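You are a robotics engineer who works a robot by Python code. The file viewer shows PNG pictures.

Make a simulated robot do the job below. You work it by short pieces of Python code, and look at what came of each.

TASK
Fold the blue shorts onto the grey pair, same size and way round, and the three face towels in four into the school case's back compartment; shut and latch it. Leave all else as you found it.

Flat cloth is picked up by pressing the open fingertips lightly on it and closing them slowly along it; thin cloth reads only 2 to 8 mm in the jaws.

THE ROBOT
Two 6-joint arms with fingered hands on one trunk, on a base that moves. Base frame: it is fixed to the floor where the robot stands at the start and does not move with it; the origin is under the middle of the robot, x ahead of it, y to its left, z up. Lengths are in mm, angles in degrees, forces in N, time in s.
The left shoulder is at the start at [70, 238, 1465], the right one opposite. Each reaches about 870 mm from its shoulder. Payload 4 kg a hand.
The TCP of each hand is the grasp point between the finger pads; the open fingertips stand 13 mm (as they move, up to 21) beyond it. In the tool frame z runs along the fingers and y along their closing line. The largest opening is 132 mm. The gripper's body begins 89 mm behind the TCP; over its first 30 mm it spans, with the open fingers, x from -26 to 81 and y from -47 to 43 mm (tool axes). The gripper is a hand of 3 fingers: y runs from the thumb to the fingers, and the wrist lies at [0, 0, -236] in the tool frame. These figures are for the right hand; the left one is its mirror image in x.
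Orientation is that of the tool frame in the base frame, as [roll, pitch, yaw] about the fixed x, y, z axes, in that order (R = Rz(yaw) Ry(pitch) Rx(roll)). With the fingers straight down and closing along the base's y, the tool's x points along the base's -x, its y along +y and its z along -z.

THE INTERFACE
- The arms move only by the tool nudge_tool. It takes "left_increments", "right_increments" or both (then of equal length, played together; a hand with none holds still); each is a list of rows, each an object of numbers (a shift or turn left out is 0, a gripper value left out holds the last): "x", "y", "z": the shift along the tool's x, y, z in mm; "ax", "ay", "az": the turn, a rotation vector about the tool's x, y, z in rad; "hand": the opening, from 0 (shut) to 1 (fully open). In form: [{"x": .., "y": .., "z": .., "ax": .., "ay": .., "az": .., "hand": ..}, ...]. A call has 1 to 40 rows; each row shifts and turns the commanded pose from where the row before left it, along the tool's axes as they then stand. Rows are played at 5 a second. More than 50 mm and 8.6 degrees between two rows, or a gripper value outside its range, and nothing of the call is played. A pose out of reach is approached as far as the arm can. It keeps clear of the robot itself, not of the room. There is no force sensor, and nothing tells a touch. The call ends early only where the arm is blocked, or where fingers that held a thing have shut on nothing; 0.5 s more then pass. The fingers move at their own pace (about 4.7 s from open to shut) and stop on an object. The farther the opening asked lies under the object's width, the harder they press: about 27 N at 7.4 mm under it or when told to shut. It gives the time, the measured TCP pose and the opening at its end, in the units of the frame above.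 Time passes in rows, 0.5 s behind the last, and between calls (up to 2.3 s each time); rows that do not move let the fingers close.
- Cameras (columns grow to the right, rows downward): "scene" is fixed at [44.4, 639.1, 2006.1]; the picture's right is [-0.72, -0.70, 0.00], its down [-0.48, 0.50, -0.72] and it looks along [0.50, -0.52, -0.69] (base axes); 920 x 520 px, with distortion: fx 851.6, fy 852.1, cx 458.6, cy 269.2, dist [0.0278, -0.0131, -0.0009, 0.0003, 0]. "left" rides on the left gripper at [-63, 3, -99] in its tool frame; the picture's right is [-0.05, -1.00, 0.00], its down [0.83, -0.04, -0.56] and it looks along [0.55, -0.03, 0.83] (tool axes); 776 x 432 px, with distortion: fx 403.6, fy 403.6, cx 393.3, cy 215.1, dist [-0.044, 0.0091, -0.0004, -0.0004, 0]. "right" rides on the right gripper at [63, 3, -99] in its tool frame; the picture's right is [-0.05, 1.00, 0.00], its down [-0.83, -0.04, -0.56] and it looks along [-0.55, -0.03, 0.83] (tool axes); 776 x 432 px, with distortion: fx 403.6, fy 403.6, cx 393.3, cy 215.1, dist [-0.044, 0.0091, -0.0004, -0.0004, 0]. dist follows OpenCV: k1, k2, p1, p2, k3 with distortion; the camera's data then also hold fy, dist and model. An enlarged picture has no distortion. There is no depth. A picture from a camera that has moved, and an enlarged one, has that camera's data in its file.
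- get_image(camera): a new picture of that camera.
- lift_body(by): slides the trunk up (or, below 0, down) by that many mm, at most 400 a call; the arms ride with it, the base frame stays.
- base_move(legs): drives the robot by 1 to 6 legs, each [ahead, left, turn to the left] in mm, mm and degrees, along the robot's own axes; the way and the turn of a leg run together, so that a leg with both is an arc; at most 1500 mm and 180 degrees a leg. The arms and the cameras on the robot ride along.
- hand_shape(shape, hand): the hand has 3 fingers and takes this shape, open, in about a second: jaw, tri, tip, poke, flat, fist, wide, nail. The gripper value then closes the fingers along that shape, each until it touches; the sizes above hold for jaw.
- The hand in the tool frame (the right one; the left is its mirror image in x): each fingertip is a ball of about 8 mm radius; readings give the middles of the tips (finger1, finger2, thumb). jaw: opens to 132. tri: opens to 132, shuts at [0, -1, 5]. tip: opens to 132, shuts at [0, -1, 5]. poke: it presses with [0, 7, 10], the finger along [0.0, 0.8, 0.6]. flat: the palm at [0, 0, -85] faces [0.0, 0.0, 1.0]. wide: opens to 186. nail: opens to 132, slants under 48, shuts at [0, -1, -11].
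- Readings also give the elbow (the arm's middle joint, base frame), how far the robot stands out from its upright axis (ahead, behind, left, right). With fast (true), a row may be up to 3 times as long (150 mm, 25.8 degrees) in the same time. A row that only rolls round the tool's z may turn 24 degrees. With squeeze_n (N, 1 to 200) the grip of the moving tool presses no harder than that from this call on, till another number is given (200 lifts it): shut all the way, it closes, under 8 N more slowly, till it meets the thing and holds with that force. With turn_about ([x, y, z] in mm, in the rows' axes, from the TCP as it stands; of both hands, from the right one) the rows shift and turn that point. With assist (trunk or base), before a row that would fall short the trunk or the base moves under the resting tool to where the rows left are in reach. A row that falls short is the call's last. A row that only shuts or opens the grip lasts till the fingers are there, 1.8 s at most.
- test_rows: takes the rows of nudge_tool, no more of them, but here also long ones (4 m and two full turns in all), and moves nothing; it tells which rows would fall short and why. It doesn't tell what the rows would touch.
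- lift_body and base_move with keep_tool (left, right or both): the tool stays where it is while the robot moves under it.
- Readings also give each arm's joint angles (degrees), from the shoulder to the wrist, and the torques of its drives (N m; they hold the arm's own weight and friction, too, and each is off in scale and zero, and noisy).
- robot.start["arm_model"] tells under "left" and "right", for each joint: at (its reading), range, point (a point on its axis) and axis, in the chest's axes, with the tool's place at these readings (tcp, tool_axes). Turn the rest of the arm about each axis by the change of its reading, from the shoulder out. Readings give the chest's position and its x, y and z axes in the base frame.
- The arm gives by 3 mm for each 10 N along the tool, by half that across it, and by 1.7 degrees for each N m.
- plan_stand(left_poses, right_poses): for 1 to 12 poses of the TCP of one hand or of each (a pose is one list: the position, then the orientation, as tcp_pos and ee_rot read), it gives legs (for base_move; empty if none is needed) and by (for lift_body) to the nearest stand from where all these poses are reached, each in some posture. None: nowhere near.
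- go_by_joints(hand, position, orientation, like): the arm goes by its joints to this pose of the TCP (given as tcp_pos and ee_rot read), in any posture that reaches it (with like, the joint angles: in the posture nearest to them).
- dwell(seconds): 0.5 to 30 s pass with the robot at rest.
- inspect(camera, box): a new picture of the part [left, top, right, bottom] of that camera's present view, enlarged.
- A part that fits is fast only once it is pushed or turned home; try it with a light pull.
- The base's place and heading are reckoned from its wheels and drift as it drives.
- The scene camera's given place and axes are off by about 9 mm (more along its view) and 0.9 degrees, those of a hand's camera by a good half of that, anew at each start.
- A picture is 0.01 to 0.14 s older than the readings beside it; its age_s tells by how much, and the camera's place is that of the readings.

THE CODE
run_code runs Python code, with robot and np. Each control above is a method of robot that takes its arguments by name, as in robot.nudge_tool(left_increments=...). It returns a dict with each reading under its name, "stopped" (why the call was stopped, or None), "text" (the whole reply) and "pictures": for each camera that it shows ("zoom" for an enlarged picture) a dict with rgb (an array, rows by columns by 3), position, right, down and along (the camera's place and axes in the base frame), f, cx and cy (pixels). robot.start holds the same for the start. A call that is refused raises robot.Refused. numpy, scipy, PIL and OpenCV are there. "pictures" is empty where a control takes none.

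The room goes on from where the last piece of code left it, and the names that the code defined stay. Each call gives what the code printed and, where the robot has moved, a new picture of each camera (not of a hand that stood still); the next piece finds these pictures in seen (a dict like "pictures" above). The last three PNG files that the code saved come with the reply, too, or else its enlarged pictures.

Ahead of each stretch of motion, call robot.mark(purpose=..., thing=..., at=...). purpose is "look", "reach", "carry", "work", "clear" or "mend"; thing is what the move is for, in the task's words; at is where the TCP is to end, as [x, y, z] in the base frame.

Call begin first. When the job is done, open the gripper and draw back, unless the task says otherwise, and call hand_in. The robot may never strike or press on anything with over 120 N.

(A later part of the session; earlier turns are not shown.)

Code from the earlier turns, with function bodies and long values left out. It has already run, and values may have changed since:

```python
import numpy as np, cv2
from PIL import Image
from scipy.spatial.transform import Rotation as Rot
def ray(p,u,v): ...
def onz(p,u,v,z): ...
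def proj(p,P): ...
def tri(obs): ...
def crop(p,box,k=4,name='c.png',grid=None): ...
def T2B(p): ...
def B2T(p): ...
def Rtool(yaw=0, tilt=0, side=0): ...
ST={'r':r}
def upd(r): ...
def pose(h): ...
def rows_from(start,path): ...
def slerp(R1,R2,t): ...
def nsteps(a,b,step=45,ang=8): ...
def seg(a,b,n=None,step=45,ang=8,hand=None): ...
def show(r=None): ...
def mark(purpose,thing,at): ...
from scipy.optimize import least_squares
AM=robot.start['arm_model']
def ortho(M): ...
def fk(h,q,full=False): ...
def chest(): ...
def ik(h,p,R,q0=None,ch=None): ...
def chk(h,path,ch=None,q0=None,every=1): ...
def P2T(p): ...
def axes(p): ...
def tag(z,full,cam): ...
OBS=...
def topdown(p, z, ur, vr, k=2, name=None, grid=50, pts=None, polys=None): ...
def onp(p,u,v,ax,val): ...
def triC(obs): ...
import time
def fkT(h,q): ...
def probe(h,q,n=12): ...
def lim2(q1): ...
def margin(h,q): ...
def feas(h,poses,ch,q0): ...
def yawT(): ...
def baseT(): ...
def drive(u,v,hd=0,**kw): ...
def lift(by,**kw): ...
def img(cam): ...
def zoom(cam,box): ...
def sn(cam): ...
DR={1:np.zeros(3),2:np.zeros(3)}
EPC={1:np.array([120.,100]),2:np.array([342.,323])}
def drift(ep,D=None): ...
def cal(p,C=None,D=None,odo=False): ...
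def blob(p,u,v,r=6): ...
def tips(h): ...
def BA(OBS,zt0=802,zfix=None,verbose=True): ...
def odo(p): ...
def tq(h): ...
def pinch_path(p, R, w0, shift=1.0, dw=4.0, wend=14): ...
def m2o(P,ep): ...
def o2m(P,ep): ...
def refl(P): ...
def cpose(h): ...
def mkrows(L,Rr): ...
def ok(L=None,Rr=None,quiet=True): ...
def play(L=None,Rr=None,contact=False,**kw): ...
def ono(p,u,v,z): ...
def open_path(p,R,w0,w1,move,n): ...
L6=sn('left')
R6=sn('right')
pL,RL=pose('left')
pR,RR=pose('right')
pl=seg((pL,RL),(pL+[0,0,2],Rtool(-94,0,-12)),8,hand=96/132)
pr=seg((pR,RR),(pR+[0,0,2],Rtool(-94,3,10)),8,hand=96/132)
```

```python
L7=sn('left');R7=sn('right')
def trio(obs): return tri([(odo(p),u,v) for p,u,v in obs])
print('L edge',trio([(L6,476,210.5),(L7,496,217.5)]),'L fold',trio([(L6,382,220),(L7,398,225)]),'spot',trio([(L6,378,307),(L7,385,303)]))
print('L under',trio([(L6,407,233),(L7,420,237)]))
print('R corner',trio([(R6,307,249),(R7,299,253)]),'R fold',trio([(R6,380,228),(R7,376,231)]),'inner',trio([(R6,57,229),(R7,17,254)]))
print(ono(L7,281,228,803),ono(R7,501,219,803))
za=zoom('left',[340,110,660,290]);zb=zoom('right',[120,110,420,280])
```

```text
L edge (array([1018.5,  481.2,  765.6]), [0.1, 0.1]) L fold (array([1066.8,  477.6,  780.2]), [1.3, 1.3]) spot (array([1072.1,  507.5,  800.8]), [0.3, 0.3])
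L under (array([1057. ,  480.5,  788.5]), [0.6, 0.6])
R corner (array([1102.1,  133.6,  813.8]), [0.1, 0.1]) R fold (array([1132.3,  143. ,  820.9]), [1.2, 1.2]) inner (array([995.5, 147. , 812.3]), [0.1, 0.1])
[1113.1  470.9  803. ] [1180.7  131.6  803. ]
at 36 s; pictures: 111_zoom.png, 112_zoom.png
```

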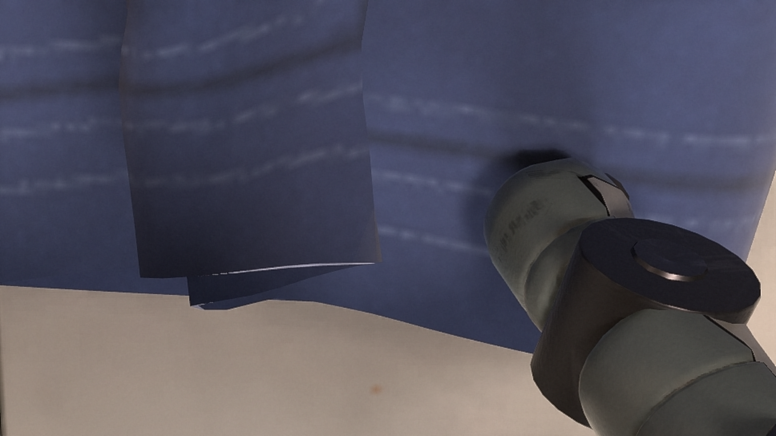

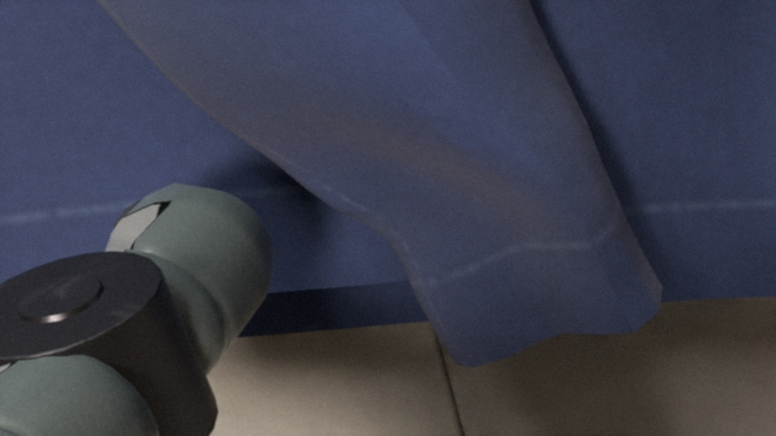

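```python
def by_thumb(P,R,w): return (np.array(P,float)-R@np.array([0,-(w/2+9),4.5]),R,w/132)
def poly(start,keys,ns):
    out=[];a=start
    for k,n in zip(keys,ns):
        out+=seg(a,k,n,hand=k[2] if len(k)>2 else None);a=k
    return out
w=95
kl=[by_thumb([1016,434,829],Rtool(-94,4,-14),w),by_thumb([1028,427,822],Rtool(-94,8,-15),w),by_thumb([1075,423,821],Rtool(-94,16,-15),w),by_thumb([1116,420,819],Rtool(-94,22,-15),w)]
kr=[by_thumb([1053,172,832],Rtool(-94,8,12),w),by_thumb([1054,190,821],Rtool(-94,12,14),w),by_thumb([1118,187,821],Rtool(-94,20,14),w),by_thumb([1172,184,819],Rtool(-94,28,14),w)]
ns=[2,2,6,6];pl=poly(pose('left'),kl,ns);pr=poly(pose('right'),kr,ns)
if ok(pl,pr):
    mark('work','blue shorts',pl[-1][0]);play(pl,pr);print(tips('left'),tips('right'))
```

```text
t 39.6 stopped None base [307.6, 536.7, 29.5] T [ 536.7  309.6 1374.1]
left [1166.1  422.   844.2] z [0.37, -0.24, -0.9] y [0.93, 0.03, 0.38] w 95.5 q [24.0, -7.6, 0.0, 64.2, 6.4, -65.4, -0.4]
right [1219.9  173.1  848.3] z [0.47, 0.21, -0.86] y [0.88, -0.18, 0.44] w 96.0 q [32.6, -6.0, 0.0, 50.1, 8.0, -54.2, 5.8]
[[1218.1  410.6  862.6]
 [1219.6  433.4  857.6]
 [1114.9  419.6  819.5]] [[1271.9  175.6  871.5]
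 [1271.3  153.   865.6]
 [1172.8  183.9  820.2]]
at 40 s; pictures: scene, right, left
```

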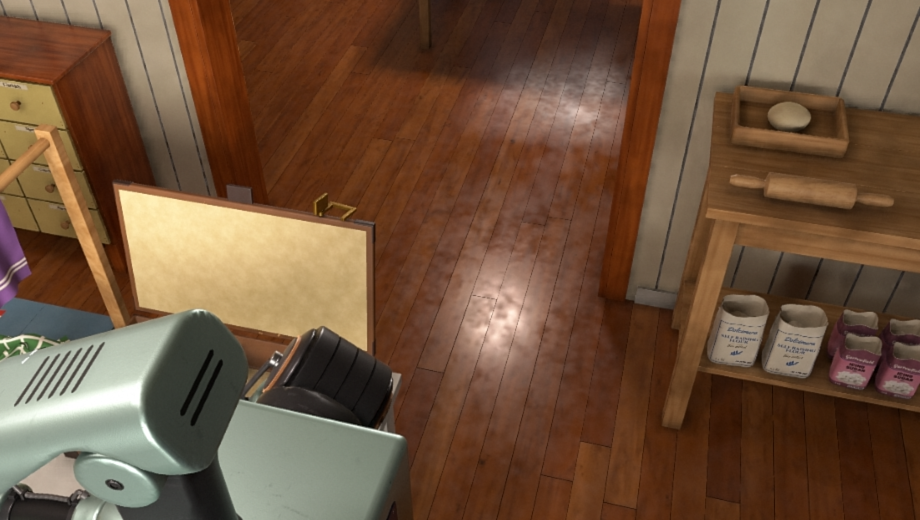

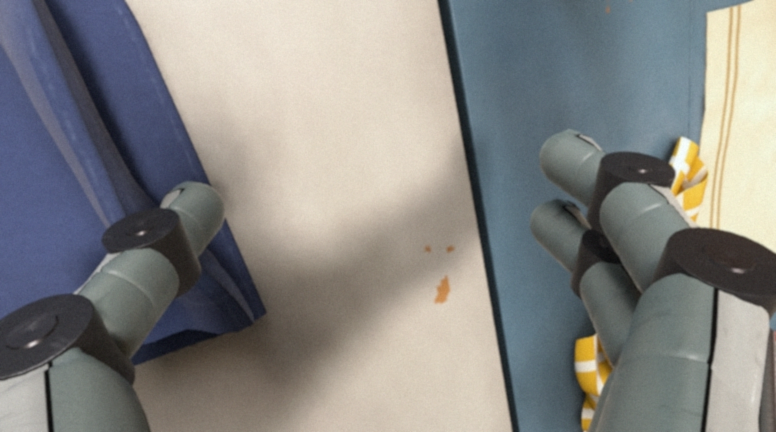

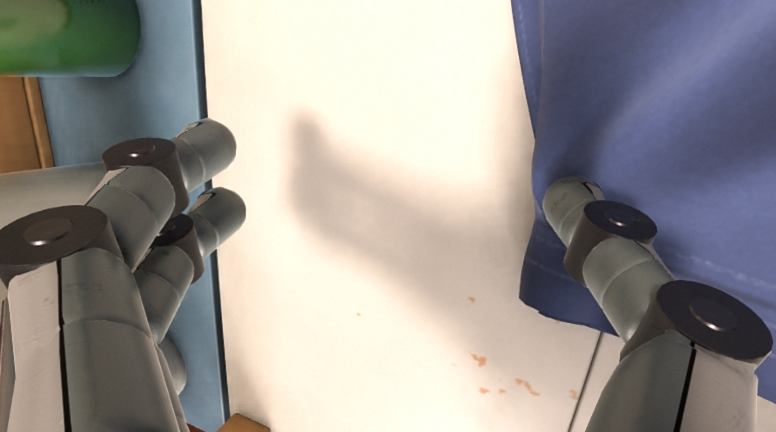

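```python
pL,RL=pose('left');pR,RR=pose('right')
kl=[(pL+[3,0,30],RL),(np.array([1085,420,985.]),Rtool(-94,12,-20))];kr=[(pR+[3,0,30],RR),(np.array([1125,185,975.]),Rtool(-94,14,16))]
pl=poly(pose('left'),kl,[2,4]);pr=poly(pose('right'),kr,[2,4])
if ok(pl,pr):
    mark('clear','blue shorts',pl[-1][0]);play(pl,pr)
```

```text
t 41.3 stopped None base [307.6, 536.7, 29.5] T [ 536.3  309.6 1374.1]
left [1084.5  420.7  984.3] z [0.21, -0.34, -0.92] y [0.98, 0.01, 0.22] w 95.2 q [19.3, -7.8, 0.0, 98.0, 12.3, -103.6, 4.7]
right [1124.1  184.2  974. ] z [0.25, 0.27, -0.93] y [0.97, -0.13, 0.22] w 96.0 q [24.7, -8.6, 0.0, 88.4, 7.2, -97.8, 9.9]
at 41 s; pictures: scene, right, left
```

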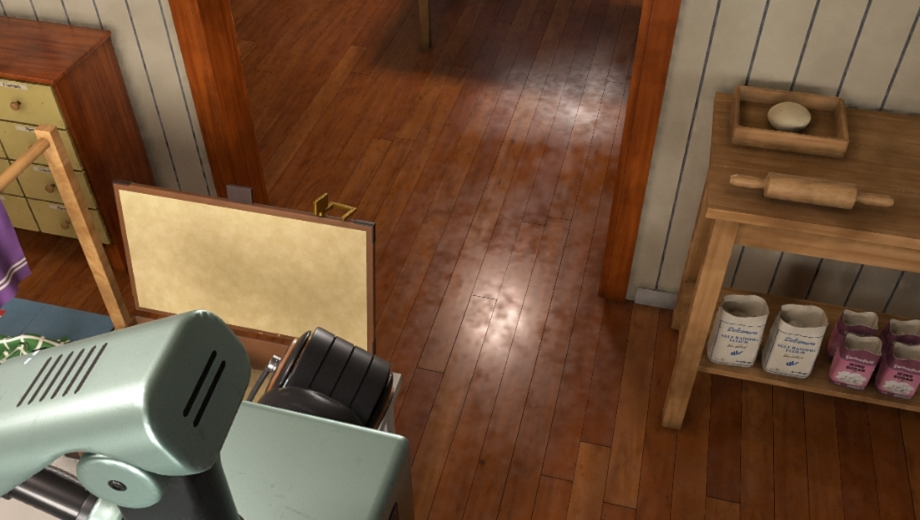

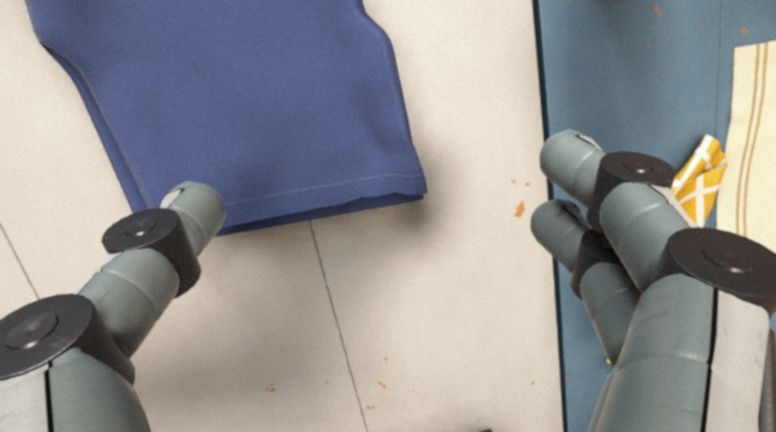

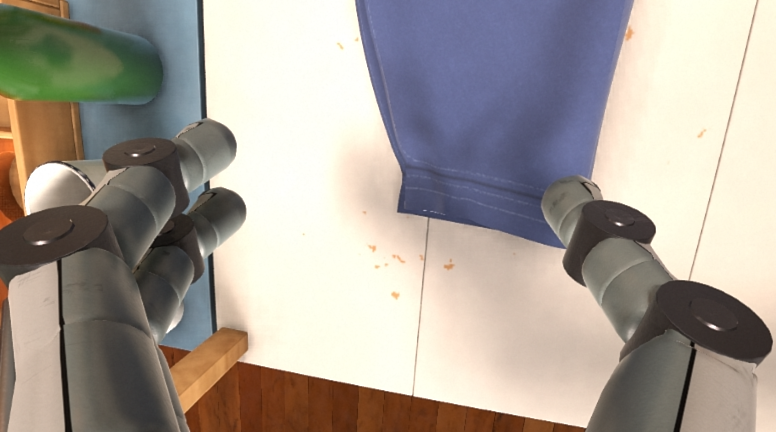

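```python
L8=sn('left');R8=sn('right');L8['ep']=3;R8['ep']=3;DR[3]=DR[2]+[3,2,0];EPC[3]=np.array([535.,311])
OBS['G'][1].append(blob(L8,449,265,7));OBS['F'][1].append(blob(L8,395.5,295,6));OBS['I'][1].append(blob(R8,520,209,9));OBS['B'][1].append(blob(R8,382,385,5));OBS['E'][1].append(blob(R8,270,388,6));OBS['P'][1].append(blob(L8,701,133,5))
OBS['P'][1].pop()
ZT,PT=BA(OBS,800,verbose=False)
a=topdown(odo(L8),808,(900,1230),(90,540),2.2,grid=0);b=topdown(odo(R8),808,(900,1230),(90,540),2.2,grid=0)
topdown(odo(L8),808,(900,1230),(290,540),2.8,'a.png',grid=25);topdown(odo(R8),808,(900,1230),(90,340),2.8,'b.png',grid=25);
print(trio([(L7,281,228),(L8,398,212)]))
```

```text
zt 799.7 +- 1.3 {'left': [-0.32, 0.47, -3.35, -0.3, 0.03, -0.92], 'right': [4.87, -0.48, -0.96, 0.08, 0.21, -0.04], 'scene': [-1.6, -1.06, -3.44, 0.49, -0.58, -0.33]} {2: [2.47, 2.09, 0.19], 3: [2.44, 4.78, 0.05]}
(array([1115.2,  471.1,  800.5]), [1.7, 1.7])
at 41 s; pictures: a.png, b.png
```

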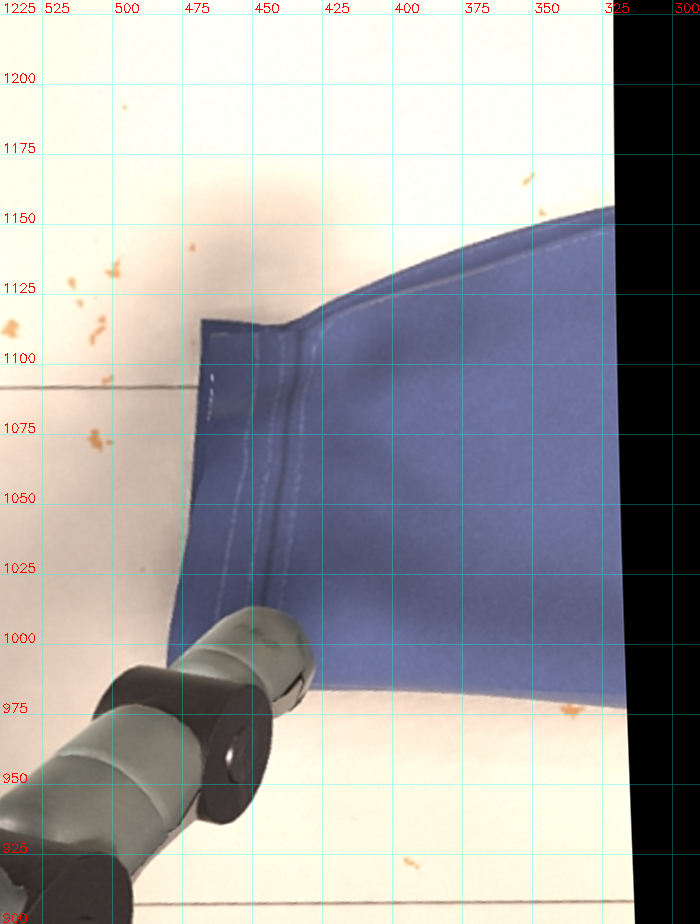

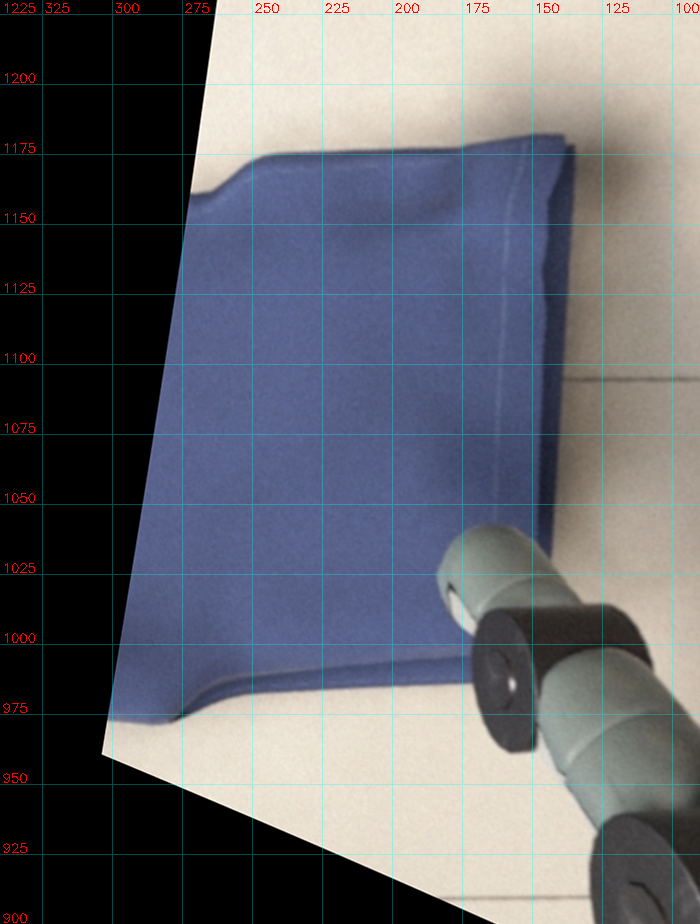

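```python
def lim2(q1): return np.interp(q1,[-30,-10,5,25,40,55],[-8.3,-9.8,-10.2,-11.3,-17.5,-22.5])
def Rg(yaw,lean=0,pitch=0):
    # yaw of the hand; lean about the closing axis (tool y), pitch about tool x
    return Rtool(yaw)@Rot.from_euler('y',lean,degrees=True).as_matrix()@Rot.from_euler('x',pitch,degrees=True).as_matrix()
def wrist(p,R): return np.array(p)-236*R[:,2]
def q2of(h,W,ch):
    # fast position-only check through the full ik
    pass
PLx=np.array([1007,278,819.]);PRx=np.array([1130,270,819.])
print(wrist(PLx,Rg(-184,8)),wrist(PRx,Rg(-4,8)))
from scipy.optimize import minimize
def cost(x,hd,leanL,leanR,ret=False):
    ch=[x[0],x[1],x[2],hd]
    qL,eL=ik('left',PLx,Rg(-184,leanL),[30,-12,0,60,0,-85,-100],ch);qR,eR=ik('right',PRx,Rg(-4,leanR),[45,-15,0,40,0,-80,-60],ch)
    m=min(margin('left',qL)-eL,margin('right',qR)-eR)
    return (m,qL,qR) if ret else -m
for hd in (25,35,45):
  for lL,lR in((8,8),(8,-8),(-8,8),(-8,-8)):
    pass
print(Rg(-184,8)[:,2],Rg(-4,8)[:,2]*100,Rg(-184,8)[:,2]*100)
```

```text
[ 974.2  280.3 1052.7] [1162.8  267.7 1052.7]
[ 0.1 -0.  -1. ] [-13.9   1.  -99. ] [ 13.9  -1.  -99. ]
at 41 s; pictures: none, as the robot has not moved
```

```python
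t0=time.time()
def q_pos(h,W,ch):
    # closed-form-ish: shoulder pitch, roll and elbow for a wrist position
    m=AM[h];C=Rot.from_euler('z',ch[3],degrees=True).as_matrix();w=C.T@(np.array(W)-np.array(ch[:3]))
    def f(x): return fk(h,[x[0],x[1],0,x[2],0,0,0],True)[2][5]-w
    s=least_squares(f,[30,-8,60],max_nfev=15);return s.x,np.linalg.norm(s.fun)
print(fk('left',AM['left']['at'],True)[2][5])
def mpos(h,W,ch):
    q,e=q_pos(h,W,ch);return min(q[1]-lim2(q[0]),(q[2]-14)/3)-e,q
for hd in (28,36,44):
    WL=wrist(PLx,Rg(-184,9));WR=wrist(PRx,Rg(-4,9))
    def c(x):
        ch=[x[0],x[1],min(x[2],1490),hd];return -min(mpos('left',WL,ch)[0],mpos('right',WR,ch)[0])
    C=Rot.from_euler('z',hd,degrees=True).as_matrix();x0=WR+C@[-640,80,0]+[0,0,220]
    s=minimize(c,x0,method='Nelder-Mead',options=dict(maxfev=110,initial_simplex=np.vstack([x0,x0+np.eye(3)*35])))
    ch=list(s.x)+[hd];print(hd,s.x,-s.fun,mpos('left',WL,ch)[1],mpos('right',WR,ch)[1],round(time.time()-t0))
```

```text
[ 481.2  174.5 -238.3]
28 [ 695.   -55.6 1307.6] -5.796349386923936 [ -1.6 -15.8 106.9] [ 56.8 -28.3  10.8] 2
36 [ 694.3 -130.3 1215.1] -3.7951456640338836 [ 14.8 -14.5 104.7] [ 67.3 -26.3  10.8] 4
44 [ 757.7 -160.9 1304. ] -1.794921195666295 [  9.2 -12.2  95.5] [ 58.3 -24.3  10.8] 6
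at 41 s; pictures: none, as the robot has not moved
```

```python
best=[]
for cz in (1374,1320,1270):
  for hd in (5,15,25):
    for tilt in (40,50):
        WL=wrist(PLx,Rg(-184,8));WR=wrist(PRx+[0,0,20],Rtool(-4,0,tilt))
        def c(x):
            ch=[min(x[0],590),x[1],cz,hd];return -min(mpos('left',WL,ch)[0],mpos('right',WR,ch)[0])+max(0,x[0]-590)*.05
        C=Rot.from_euler('z',hd,degrees=True).as_matrix();x0=(WL+C@[-450,-170,0])[:2]
        s=minimize(c,x0,method='Nelder-Mead',options=dict(maxfev=50,initial_simplex=np.vstack([x0,x0+np.eye(2)*25])))
        ch=list(s.x)+[cz,hd];print(cz,hd,tilt,s.x,round(-s.fun,1),mpos('left',WL,ch)[1],mpos('right',WR,ch)[1])
```

```text
1374 5 40 [590.7  71.8] -2.0 [ -2.5 -11.7  96.5] [ 45.  -22.   15.1]
1374 5 50 [591.6  79.4] -3.1 [ -2.8 -13.1  96.6] [ 45.  -18.4  10.8]
1374 15 40 [589.7  -0.9] -0.2 [  5.6 -10.4  87.6] [ 46.  -19.7  14.7]
1374 15 50 [592.1   3.1] -0.9 [  5.  -11.   88.2] [ 41.5 -16.8  18.3]
1374 25 40 [589.9 -66.2] -0.7 [ 15.5 -11.5  74.5] [ 48.  -16.2  12.7]
1374 25 50 [589.4 -64.5] -0.9 [ 15.4 -11.7  74.5] [ 45.2 -13.5  12.7]
1320 5 40 [557.7  63.1] -0.9 [  4.2 -11.1  99.1] [ 52.3 -22.5  13. ]
1320 5 50 [563.8  57. ] 0.1 [  3.2 -10.  100.4] [ 49.  -20.4  14.2]
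1320 15 40 [560.2 -15. ] 0.8 [11.9 -9.8 89.7] [ 51.  -20.3  16.5]
1320 15 50 [563.9 -19.9] 1.6 [11.4 -8.9 90.4] [ 47.  -18.2  18.9]
1320 25 40 [577.8 -96.3] 2.1 [19.8 -9.  78.9] [ 49.4 -18.5  20.3]
1320 25 50 [ 585.9 -110. ] 2.1 [19.4 -6.8 79.8] [ 46.4 -17.5  20.5]
1270 5 40 [533.2  57.7] -0.3 [ 10.5 -10.8 100.7] [ 57.4 -22.8  13.5]
1270 5 50 [537.2  50.5] 1.0 [  9.9  -9.4 101.6] [ 53.  -20.9  16.9]
1270 15 40 [539.2 -25.6] 1.6 [17.6 -9.2 91.2] [ 55.  -20.9  18.9]
1270 15 50 [539.3 -30.2] 2.5 [17.8 -8.4 91.1] [ 51.  -18.7  21.4]
1270 25 40 [ 559.1 -109.8] 2.9 [25.2 -8.5 80. ] [ 53.3 -19.   22.7]
1270 25 50 [ 555.8 -113.9] 3.7 [26.1 -8.  78.8] [ 49.4 -16.8  25.2]
at 41 s; pictures: none, as the robot has not moved
```

```python
def rel_now(P,R,stand,dz=0):
    # pose to take now, so that after driving to stand (u,v,hd) and lifting by dz the hand is at P,R
    b=baseT();M=Rot.from_euler('z',b[2]-stand[2],degrees=True).as_matrix()
    return M@(np.array(P,float)-[stand[0],stand[1],0])+[b[0],b[1],-dz],M@R
st1=(535,240,15);st2=(550,-20,15)
tR=rel_now([1130,270,900],Rg(-4,-4),st1,-74);tL=rel_now([1000,278,900],Rg(-184,-0)@np.eye(3),st2,-74)
tL=rel_now([1005,285,900],Rtool(-184,8,-10),st2,-74)
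n=max(nsteps(pose('left'),tL),nsteps(pose('right'),tR))
pl=seg(pose('left'),tL,n,hand=62/132);pr=seg(pose('right'),tR,n,hand=68/132)
print(n,tL[0],tR[0])
if ok(pl,pr):
    mark('reach','blue shorts',[1130,270,900]);play(pl,pr);drive(*st1);lift(-74)
```

```text
14 [1054.7  483.3  974. ] [1116.1  180.9  974. ]
["right hand would fall short: row 12, 13, 14 (row 12: the arm would meet the robot's body; short by 0.0 mm and 4.0 degrees; no clear posture reaches the last pose from here; it does with the base 71.0 mm ahead and 71.0 to the left; it does with the tool turned by [-3.0, 15.0, 0.0] degrees about the base axes; with assist the robot looks for a place from which the rows are in reach)"]
at 41 s; pictures: scene
```

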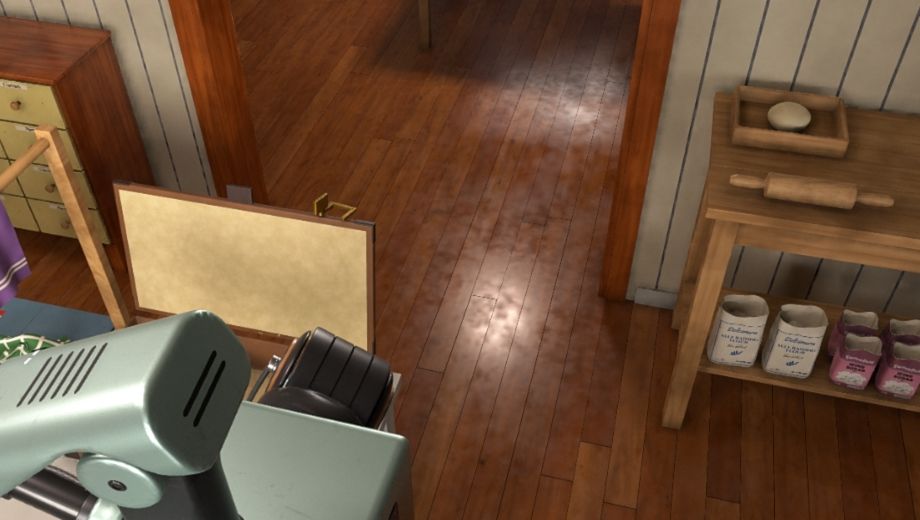

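```python
tR=rel_now([1135,270,900],Rtool(-4,12,4),st1,-74)
pr=seg(pose('right'),tR,n,hand=68/132)
if ok(pl,pr):
    mark('reach','blue shorts',[1135,270,900]);play(pl,pr);drive(*st1);lift(-74)
```

```text
["right hand would fall short: row 9, 10, 11, 12, 13, 14 (row 9: the arm would meet the robot's body; short by 0.0 mm and 6.0 degrees; no clear posture reaches the last pose from here; it does with the base 71.0 mm ahead and 71.0 to the left; it does with the tool turned by [-3.0, 15.0, 1.0] degrees about the base axes; with assist the robot looks for a place from which the rows are in reach)"]
at 41 s; pictures: scene
```

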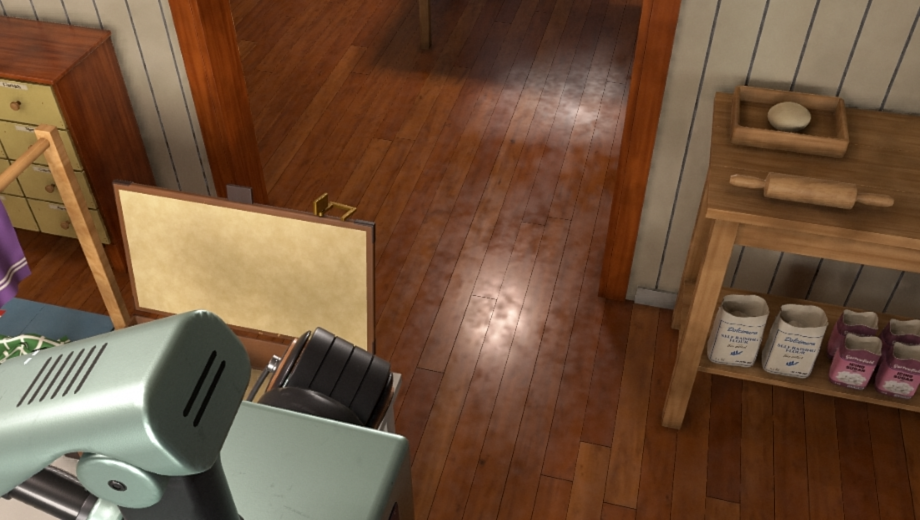

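```python
chk('right',pr,every=2);
tR=rel_now([1130,270,900],Rg(-4,-4),st1,-74);chk('right',seg(pose('right'),tR,n),every=3);
print(ik('right',[1130,270,819],Rg(-4,0),ch=[537,240,1300,15]),ik('right',[1130,270,900],Rg(-4,0),ch=[537,290,1300,15]))
```

```text
0 [1123.9  183.9  974. ] [ 25.7  -8.9  86.8   6.2 -98.1   4.4] err 0.0
2 [1123.4  183.2  974. ] [ 26.7  -9.8  85.6   3.5 -99.4  -6.7] err 0.0
4 [1123.   182.6  974. ] [  27.5  -10.9   84.7    0.4 -100.3  -17.8] err 0.0
6 [1122.5  181.9  974. ] [  27.9  -12.1   84.1   -3.1 -100.8  -29.1] err 0.0
8 [1122.1  181.2  974. ] [  28.   -13.4   83.9   -6.7 -100.9  -40.4] err 0.0
10 [1121.6  180.6  974. ] [  27.8  -14.8   84.   -10.4 -100.6  -51.8] err 0.0
12 [1121.2  179.9  974. ] [ 27.2 -16.2  84.5 -14.1 -99.8 -63.2] err 0.0
13 [1120.9  179.6  974. ] [ 26.7 -16.9  84.9 -15.9 -99.2 -68.9] err 0.0
0 [1123.5  184.   974. ] [ 26.1  -8.7  86.2   6.8 -98.6   4.6] err 0.0
3 [1121.8  183.3  974. ] [  29.    -9.6   82.7    3.7 -101.8  -11.7] err 0.0
6 [1120.1  182.6  974. ] [  31.2  -11.1   79.5   -1.  -104.2  -28.2] err 0.0
9 [1118.4  181.8  974. ] [  32.7  -13.1   77.2   -6.9 -105.5  -44.9] err 0.0
12 [1116.7  181.1  974. ] [  33.2  -15.4   75.9  -13.7 -105.8  -61.7] err 0.0
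13 [1116.1  180.9  974. ] [  33.1  -16.3   75.7  -16.  -105.6  -67.3] err 0.0
(array([ 34. , -13. ,   0. ,  60. , -10.7, -94.7, -64.5]), 5.103306619997544e-13) (array([  32.6,   -9. ,    0. ,   78.2,   -8.1, -111.1,  -69. ]), 6.159870334605935e-13)
at 41 s; pictures: none, as the robot has not moved
```

```python
st1=(528,288,15)
tR=rel_now([1132,270,900],Rtool(-4,6,5),st1,-74)
pr=seg(pose('right'),tR,n,hand=68/132)
if ok(pl,pr):
    mark('reach','blue shorts',[1132,270,900]);play(pl,pr);drive(*st1);lift(-74)
```

```text
t 44.6 stopped None base [307.6, 536.7, 29.5] T [ 536.1  309.8 1374.1]
left [1055.1  483.7  974.4] z [0.09, -0.2, -0.97] y [-0.33, -0.93, 0.16] w 61.6 q [19.5, -2.1, 0.0, 98.9, 10.5, -112.7, -103.3]
right [1111.9  133.3  974.4] z [0.12, 0.06, -0.99] y [0.33, 0.94, 0.09] w 67.8 q [29.0, -8.0, 0.0, 84.7, -4.3, -106.8, -68.8]
t 46.4 stopped None base [311.4, 508.5, 44.9] T [ 529.5  288.7 1374.1]
left [982.6 595.3 974.8] z [0.14, -0.17, -0.98] y [-0.07, -0.98, 0.16] w 61.6 q [19.5, -2.1, 0.0, 99.0, 10.5, -112.7, -103.1]
right [1131.8  273.   974.8] z [0.1, 0.08, -0.99] y [0.07, 0.99, 0.09] w 67.8 q [29.0, -8.0, 0.0, 84.7, -4.3, -106.8, -68.6]
baseT [523.9 284.7  14.9]
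t 47.9 stopped None base [311.4, 508.5, 44.8] T [ 529.6  288.5 1299.8]
left [982.6 595.4 901.6] z [0.14, -0.17, -0.98] y [-0.07, -0.98, 0.16] w 61.6 q [19.6, -2.1, 0.0, 99.2, 10.5, -112.9, -103.1]
right [1132.2  272.8  901.4] z [0.1, 0.09, -0.99] y [0.07, 0.99, 0.09] w 67.8 q [29.0, -7.9, 0.0, 84.8, -4.2, -106.9, -68.6]
at 48 s; pictures: scene, right, left
```

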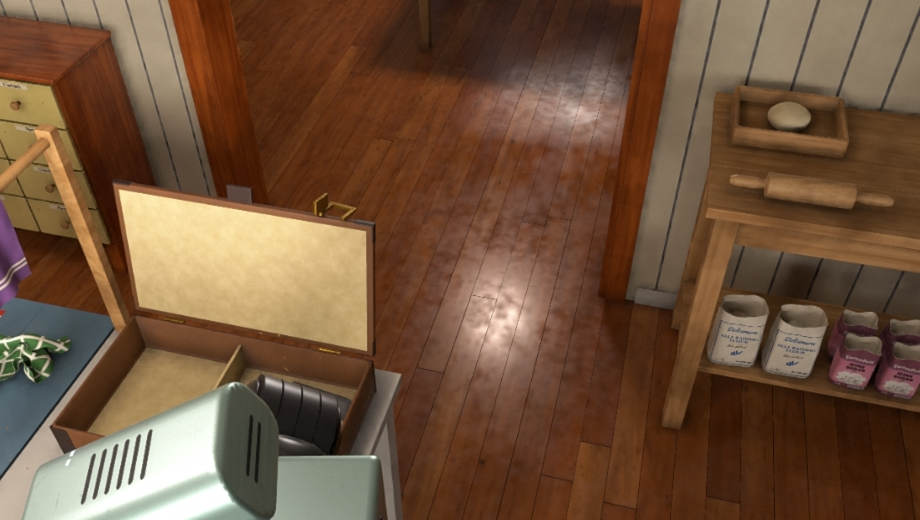

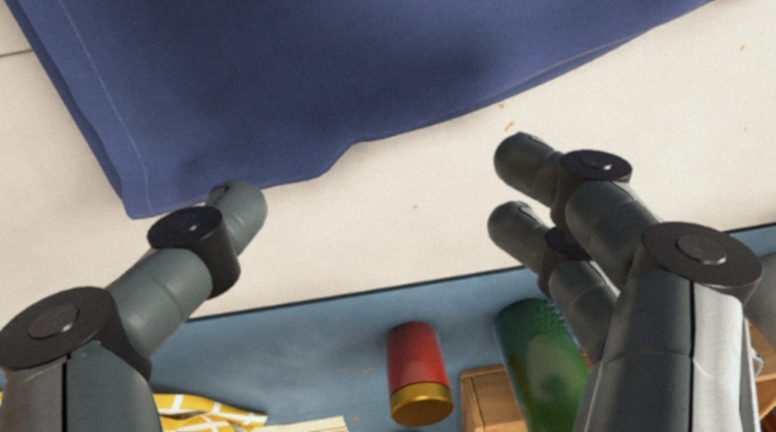

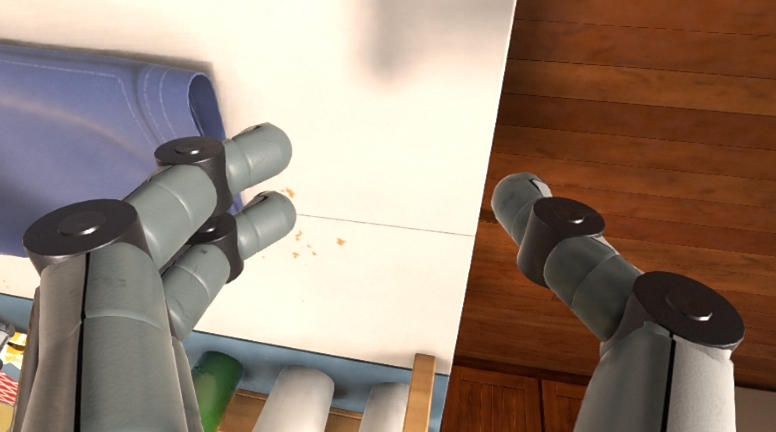

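```python
R9=sn('right');L9=sn('left')
hem=ono(R9,131,218,807);notch=ono(R9,352,145,808);print(hem,notch,ono(R9,322,176,808),ono(R9,510,126,799.7),PT['H'],ono(L9,341,241,799.7),PT['F'])
print('waist',ono(L9,222,135,801),ono(L9,212,80,812))
topdown(odo(R9),808,(1050,1230),(110,420),3,'a.png',grid=25)
gR=(np.array([notch[0]-33,notch[1]+2,823.]),Rtool(-4,2,0));aR=(gR[0]+[0,0,16],gR[1])
pr=seg(pose('right'),aR,3)+seg(aR,gR,3);print(gR[0])
if ok(None,pr):
    mark('reach','blue shorts',gR[0]);play(None,pr,contact=True);print(tips('right'),ST['r']['right_fingertips'],tq('right'))
```

```text
[1184.3  131.4  807. ] [1160.8  262.3  808. ] [1176.5  242.9  808. ] [1168.8  348.7  799.7] [1172.6  355.4  799.7] [1112.9  537.7  799.7] [1116.3  545.5  799.7]
waist [1031.3  470.2  801. ] [990.7 482.9 812. ]
[1127.8  264.3  823. ]
t 49.4 stopped None base [311.4, 508.5, 44.8] T [ 529.8  288.6 1299.8]
left [982.5 595.2 900.8] z [0.14, -0.17, -0.98] y [-0.07, -0.98, 0.16] w 61.6 q [19.5, -2.1, 0.0, 99.1, 10.5, -112.8, -103.1]
right [1127.5  264.5  822. ] z [0.03, -0.0, -1.0] y [0.07, 1.0, 0.0] w 67.8 q [28.7, -7.8, 0.0, 70.9, -7.5, -97.8, -68.7]
[[1118.5  307.   816.5]
 [1142.6  305.7  817.7]
 [1124.3  221.5  817.7]] [[12.0, 41.8, 5.2], [-12.2, 42.1, 4.8], [0.5, -43.1, 4.2]] [13.9 -1.7 -0.4  6.  -0.1 -0.   0.1]
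at 49 s; pictures: scene, right, a.png
```

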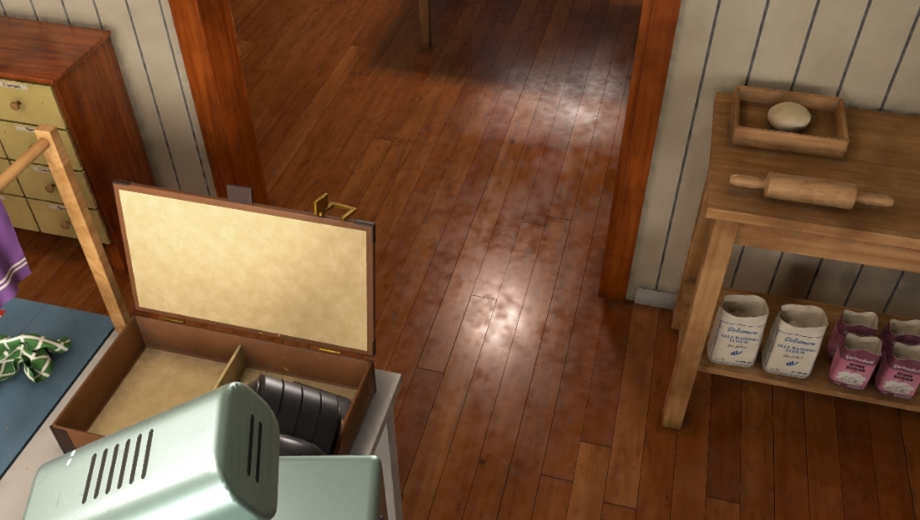

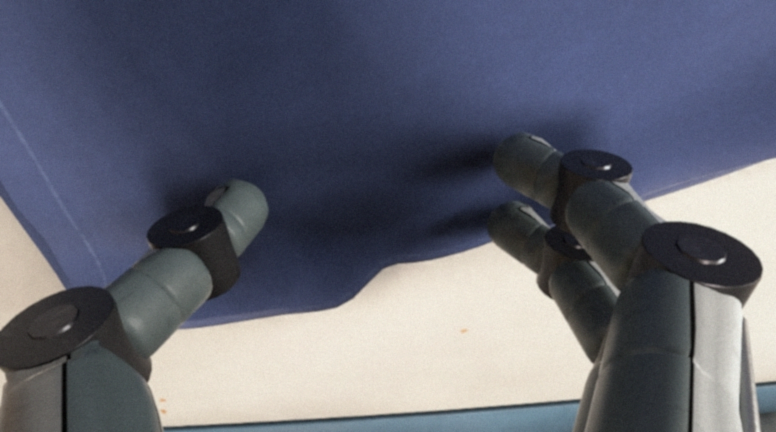

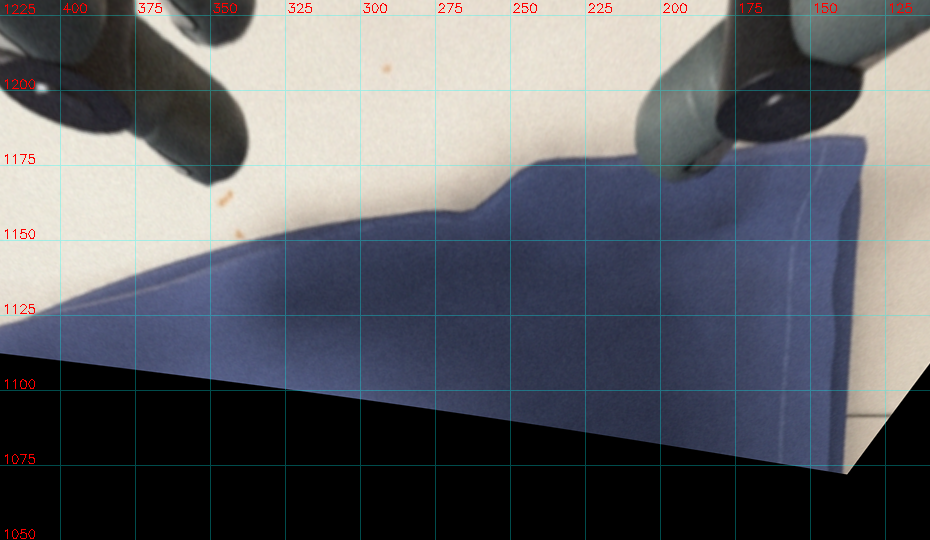

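```python
qR=(gR[0]+[0,1,-5.5],Rtool(-4,0.5,0))
pr=[(qR[0]+[0,0,2],qR[1]),qR,qR]+pinch_path(*qR,68,shift=0,wend=24)
if ok(None,pr):
    mark('reach','blue shorts',qR[0]);play(None,pr,contact=True);print(tips('right'),ST['r']['right_fingertips'],tq('right'))
    Lx=img('left');Image.fromarray(Lx['rgb']).save('a.png');z=zoom('right',[230,130,530,330]);Image.fromarray(z['rgb']).save('b.png')
```

```text
t 56.3 stopped None base [311.4, 508.5, 44.8] T [ 529.3  288.6 1299.8]
left [982.3 595.2 900.8] z [0.14, -0.17, -0.98] y [-0.07, -0.98, 0.16] w 61.6 q [19.5, -2.1, 0.0, 99.1, 10.5, -112.8, -103.1]
right [1127.6  265.3  817.8] z [0.01, -0.0, -1.0] y [0.07, 1.0, -0.0] w 8.1 q [29.8, -7.5, 0.0, 68.4, -6.9, -97.6, -68.1]
[[1116.6  274.   814.4]
 [1140.4  271.3  815.5]
 [1127.6  260.7  817.8]] [[11.7, 7.9, 3.3], [-12.3, 6.9, 2.5], [-0.3, -4.6, 0.0]] [12.8 -1.7 -0.4  5.2 -0.1 -0.2  0.1]
at 56 s; pictures: scene, right, a.png, b.png
```

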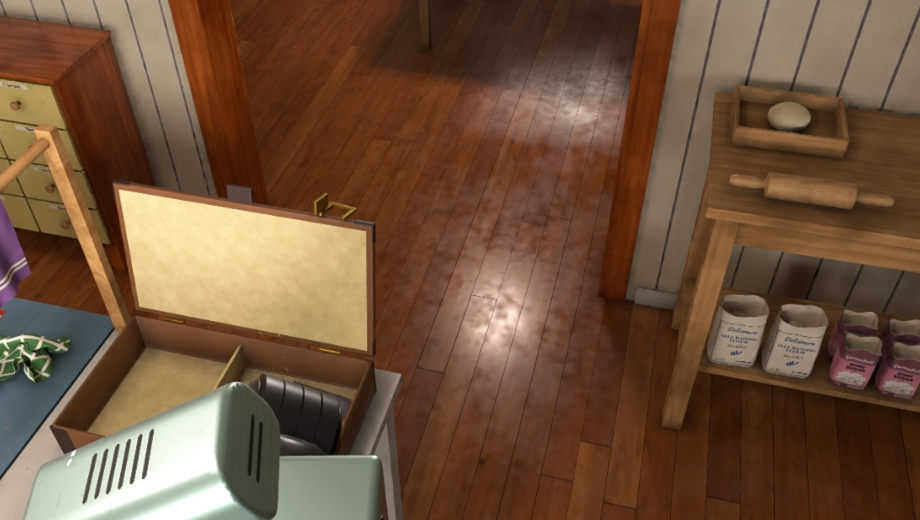

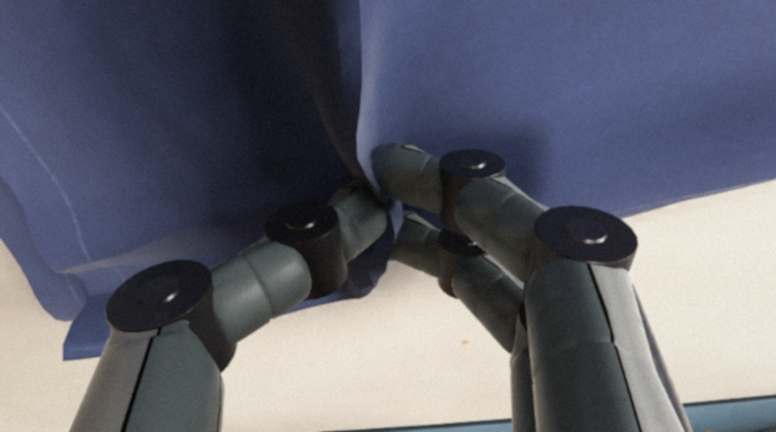

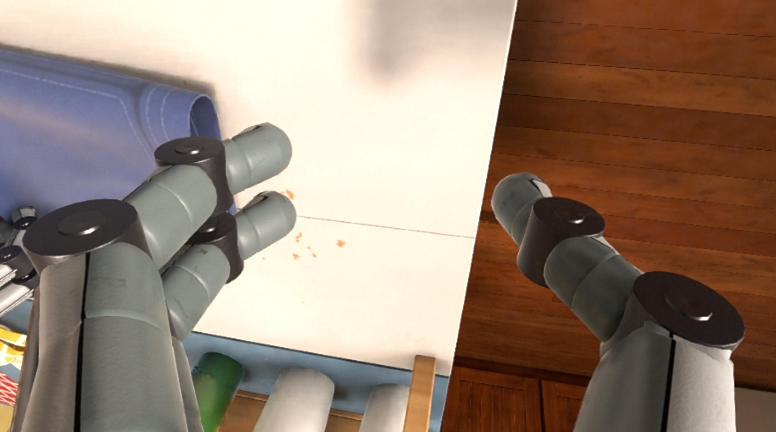

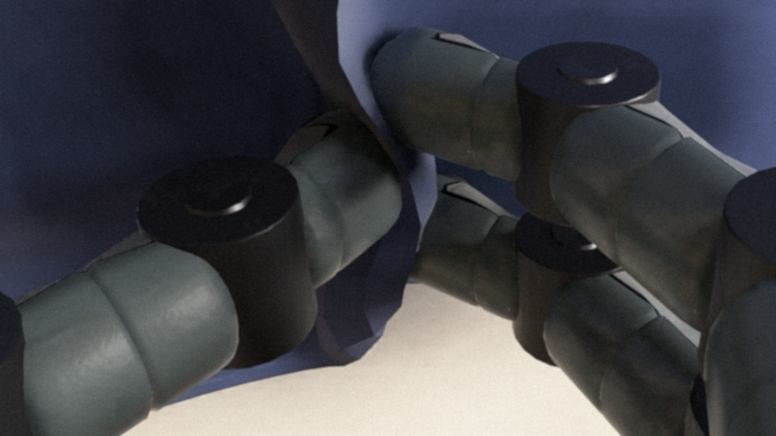

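```python
R10=sn('right');L10=tag(Lx,Lx,'left')
print('bottom hem corner',ono(R10,64,359,802),'edge',ono(R10,340,300,802),ono(R10,640,214,803),ono(R10,776,179,803),'top corner',ono(R10,50,318,812))
print('before',ono(R9,131,218,803),ono(R9,0,20,802))
topdown(odo(R10),803,(1050,1230),(110,420),3,'a.png',grid=25)
z=zoom('right',[0,150,400,400]);Image.fromarray(cv2.convertScaleAbs(z['rgb'],alpha=1.8)).save('b.png')
z=zoom('left',[0,30,320,290]);Image.fromarray(z['rgb']).save('c.png')
```

```text
bottom hem corner [1203.8  105.2  802. ] edge [1179.7  242.7  802. ] [1150.8  353.9  803. ] [1142.   397.3  803. ] top corner [1166.5  130.3  812. ]
before [1186.9  128.3  803. ] [1079.5  128.3  802. ]
at 56 s; pictures: a.png, b.png, c.png
```

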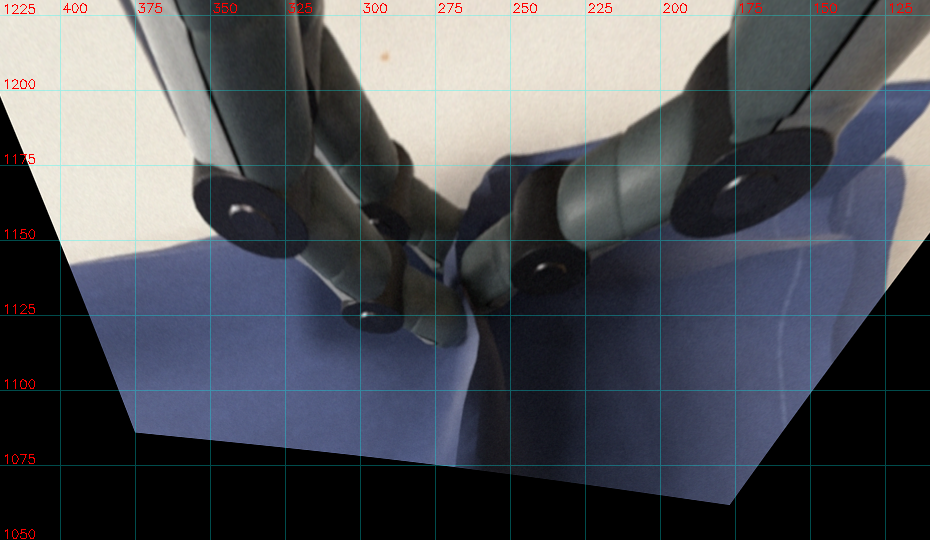

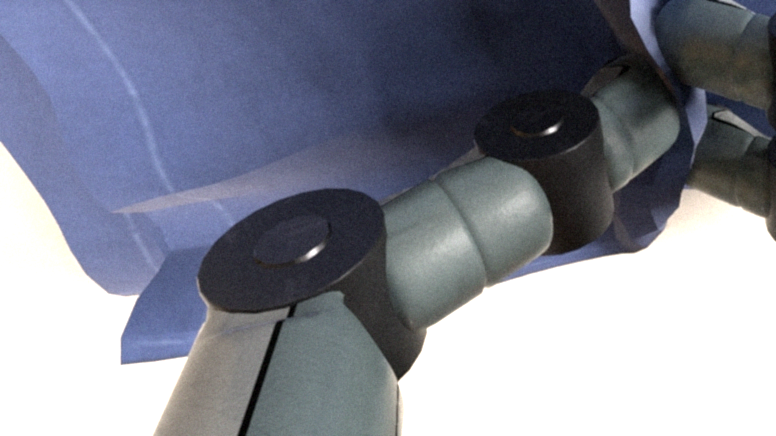

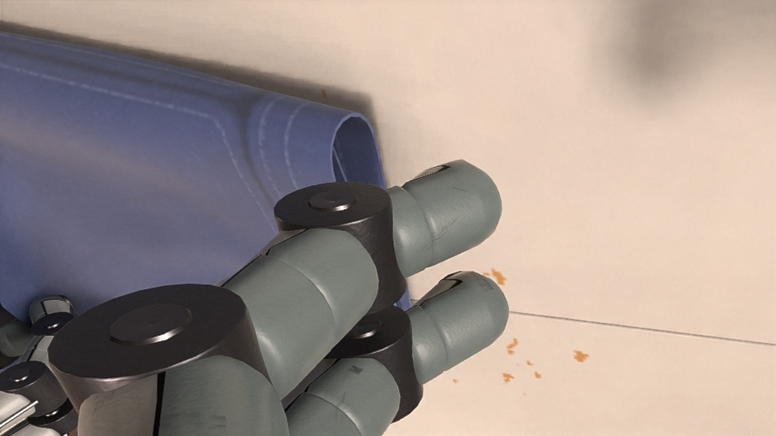

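```python
p,R=cpose('right');p=p+[0,0,-0.7]
pr=[(p,R,w/132) for w in list(np.arange(16,70,5.3))+[70,70]]
mark('mend','blue shorts',p);play(None,pr,contact=True);print(tips('right'),ST['r']['right_fingertips'],tq('right'))
Lx=img('left');Image.fromarray(Lx['rgb']).save('a.png')
```

```text
t 61.2 stopped None base [311.4, 508.5, 44.8] T [ 529.2  288.8 1299.8]
left [982.3 595.3 900.9] z [0.14, -0.17, -0.98] y [-0.07, -0.98, 0.16] w 61.6 q [19.5, -2.1, 0.0, 99.1, 10.5, -112.8, -103.1]
right [1127.7  266.4  817.6] z [0.01, 0.0, -1.0] y [0.07, 1.0, 0.0] w 44.2 q [29.8, -7.5, 0.0, 68.3, -6.7, -97.5, -68.1]
[[1118.2  298.6  811.9]
 [1141.8  294.1  813.8]
 [1126.2  240.3  814.8]] [[11.8, 31.5, 5.6], [-12.1, 28.7, 4.0], [-0.4, -26.1, 2.8]] [12.  -1.  -0.5  5.  -0.4 -0.2  0.1]
at 61 s; pictures: scene, right, a.png
```

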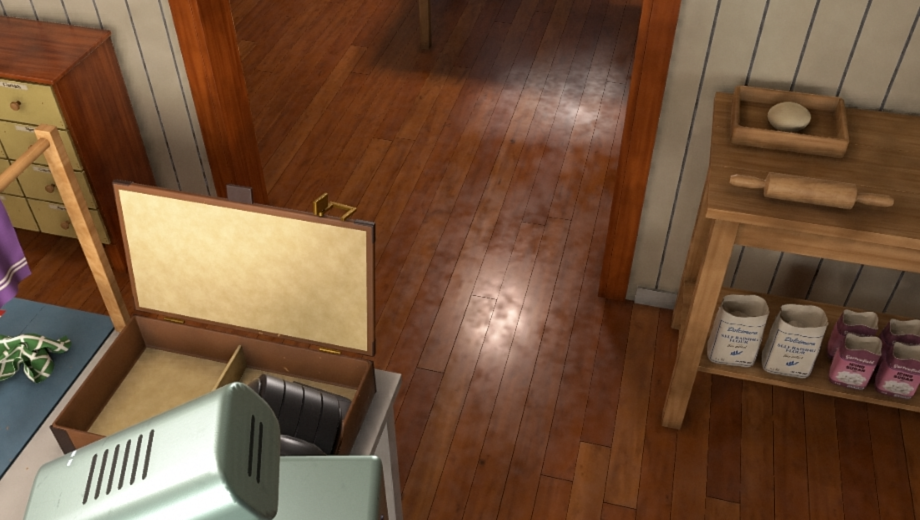

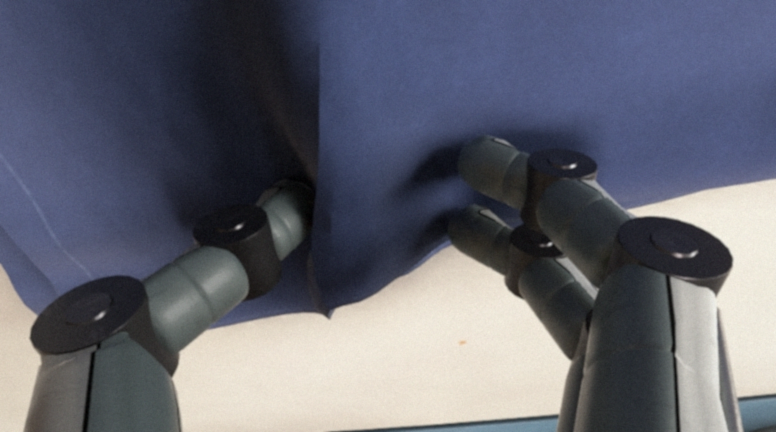

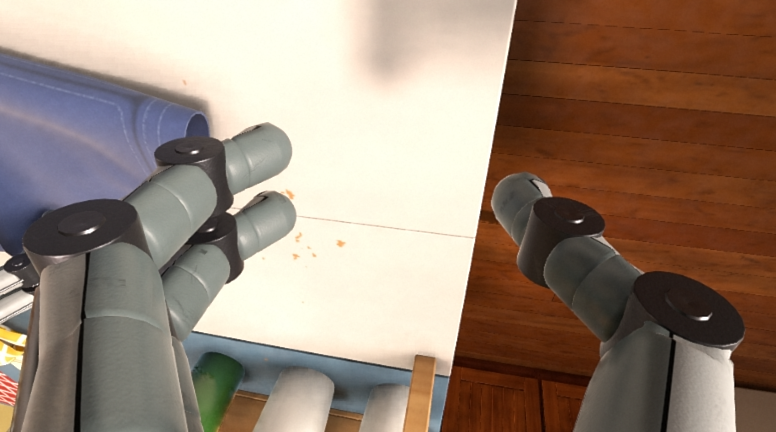

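```python
p,R=cpose('right')
pr=poly((p,R),[(p+[0,0,12],R,70/132),(np.array([1075,262,945.]),Rtool(-4,5,12),70/132)],[2,4])
if ok(None,pr):
    mark('mend','blue shorts',pr[-1][0]);play(None,pr)
    Lx=img('left');z=zoom('left',[0,20,320,290]);Image.fromarray(z['rgb']).save('a.png')
    Rx=img('right');topdown(odo(Rx),805,(930,1230),(90,520),2.4,'b.png',grid=25)
```

```text
['right hand would fall short: row 6 (row 6: joint 5 at its end (1 is at the shoulder); short by 17.0 mm and 1.0 degrees; the last pose is in reach with the trunk moved by 50.0 mm; with assist the robot looks for a place from which the rows are in reach)']
at 62 s; pictures: scene
```

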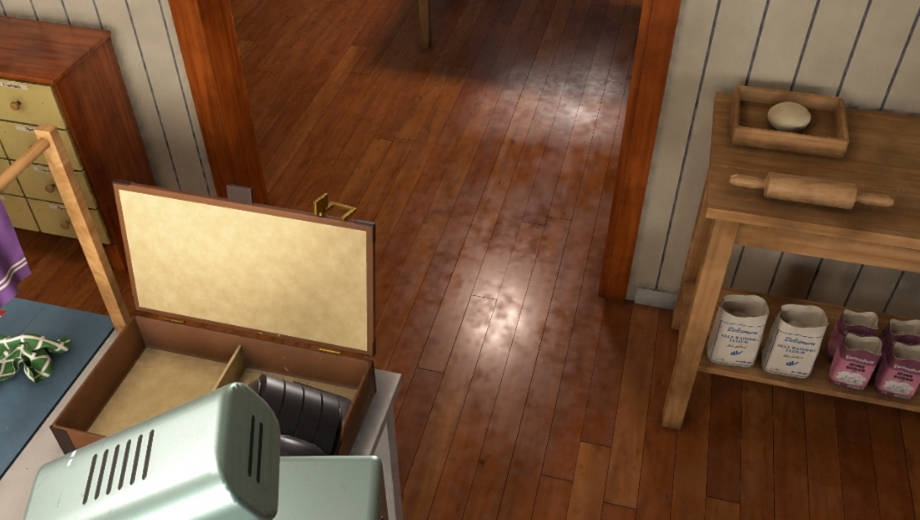

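```python
p,R=cpose('right')
pr=poly((p,R),[(p+[0,0,12],R,70/132),(np.array([1085,255,925.]),Rtool(-4,6,14),70/132)],[2,4])
if ok(None,pr):
    mark('mend','blue shorts',pr[-1][0]);play(None,pr)
    Lx=img('left');z=zoom('left',[0,20,320,290]);Image.fromarray(z['rgb']).save('a.png')
    Rx=img('right');topdown(odo(Rx),805,(930,1230),(90,520),2.4,'b.png',grid=25)
```

```text
t 63.4 stopped None base [311.4, 508.5, 44.8] T [ 529.6  288.5 1299.8]
left [982.8 595.4 900.6] z [0.14, -0.17, -0.98] y [-0.07, -0.98, 0.16] w 61.6 q [19.6, -2.1, 0.0, 99.0, 10.6, -112.8, -103.1]
right [1084.5  255.5  924.1] z [0.1, 0.24, -0.96] y [0.07, 0.97, 0.25] w 68.9 q [19.9, -2.6, 0.0, 102.7, 10.2, -112.4, -64.9]
at 63 s; pictures: scene, right, a.png, b.png
```

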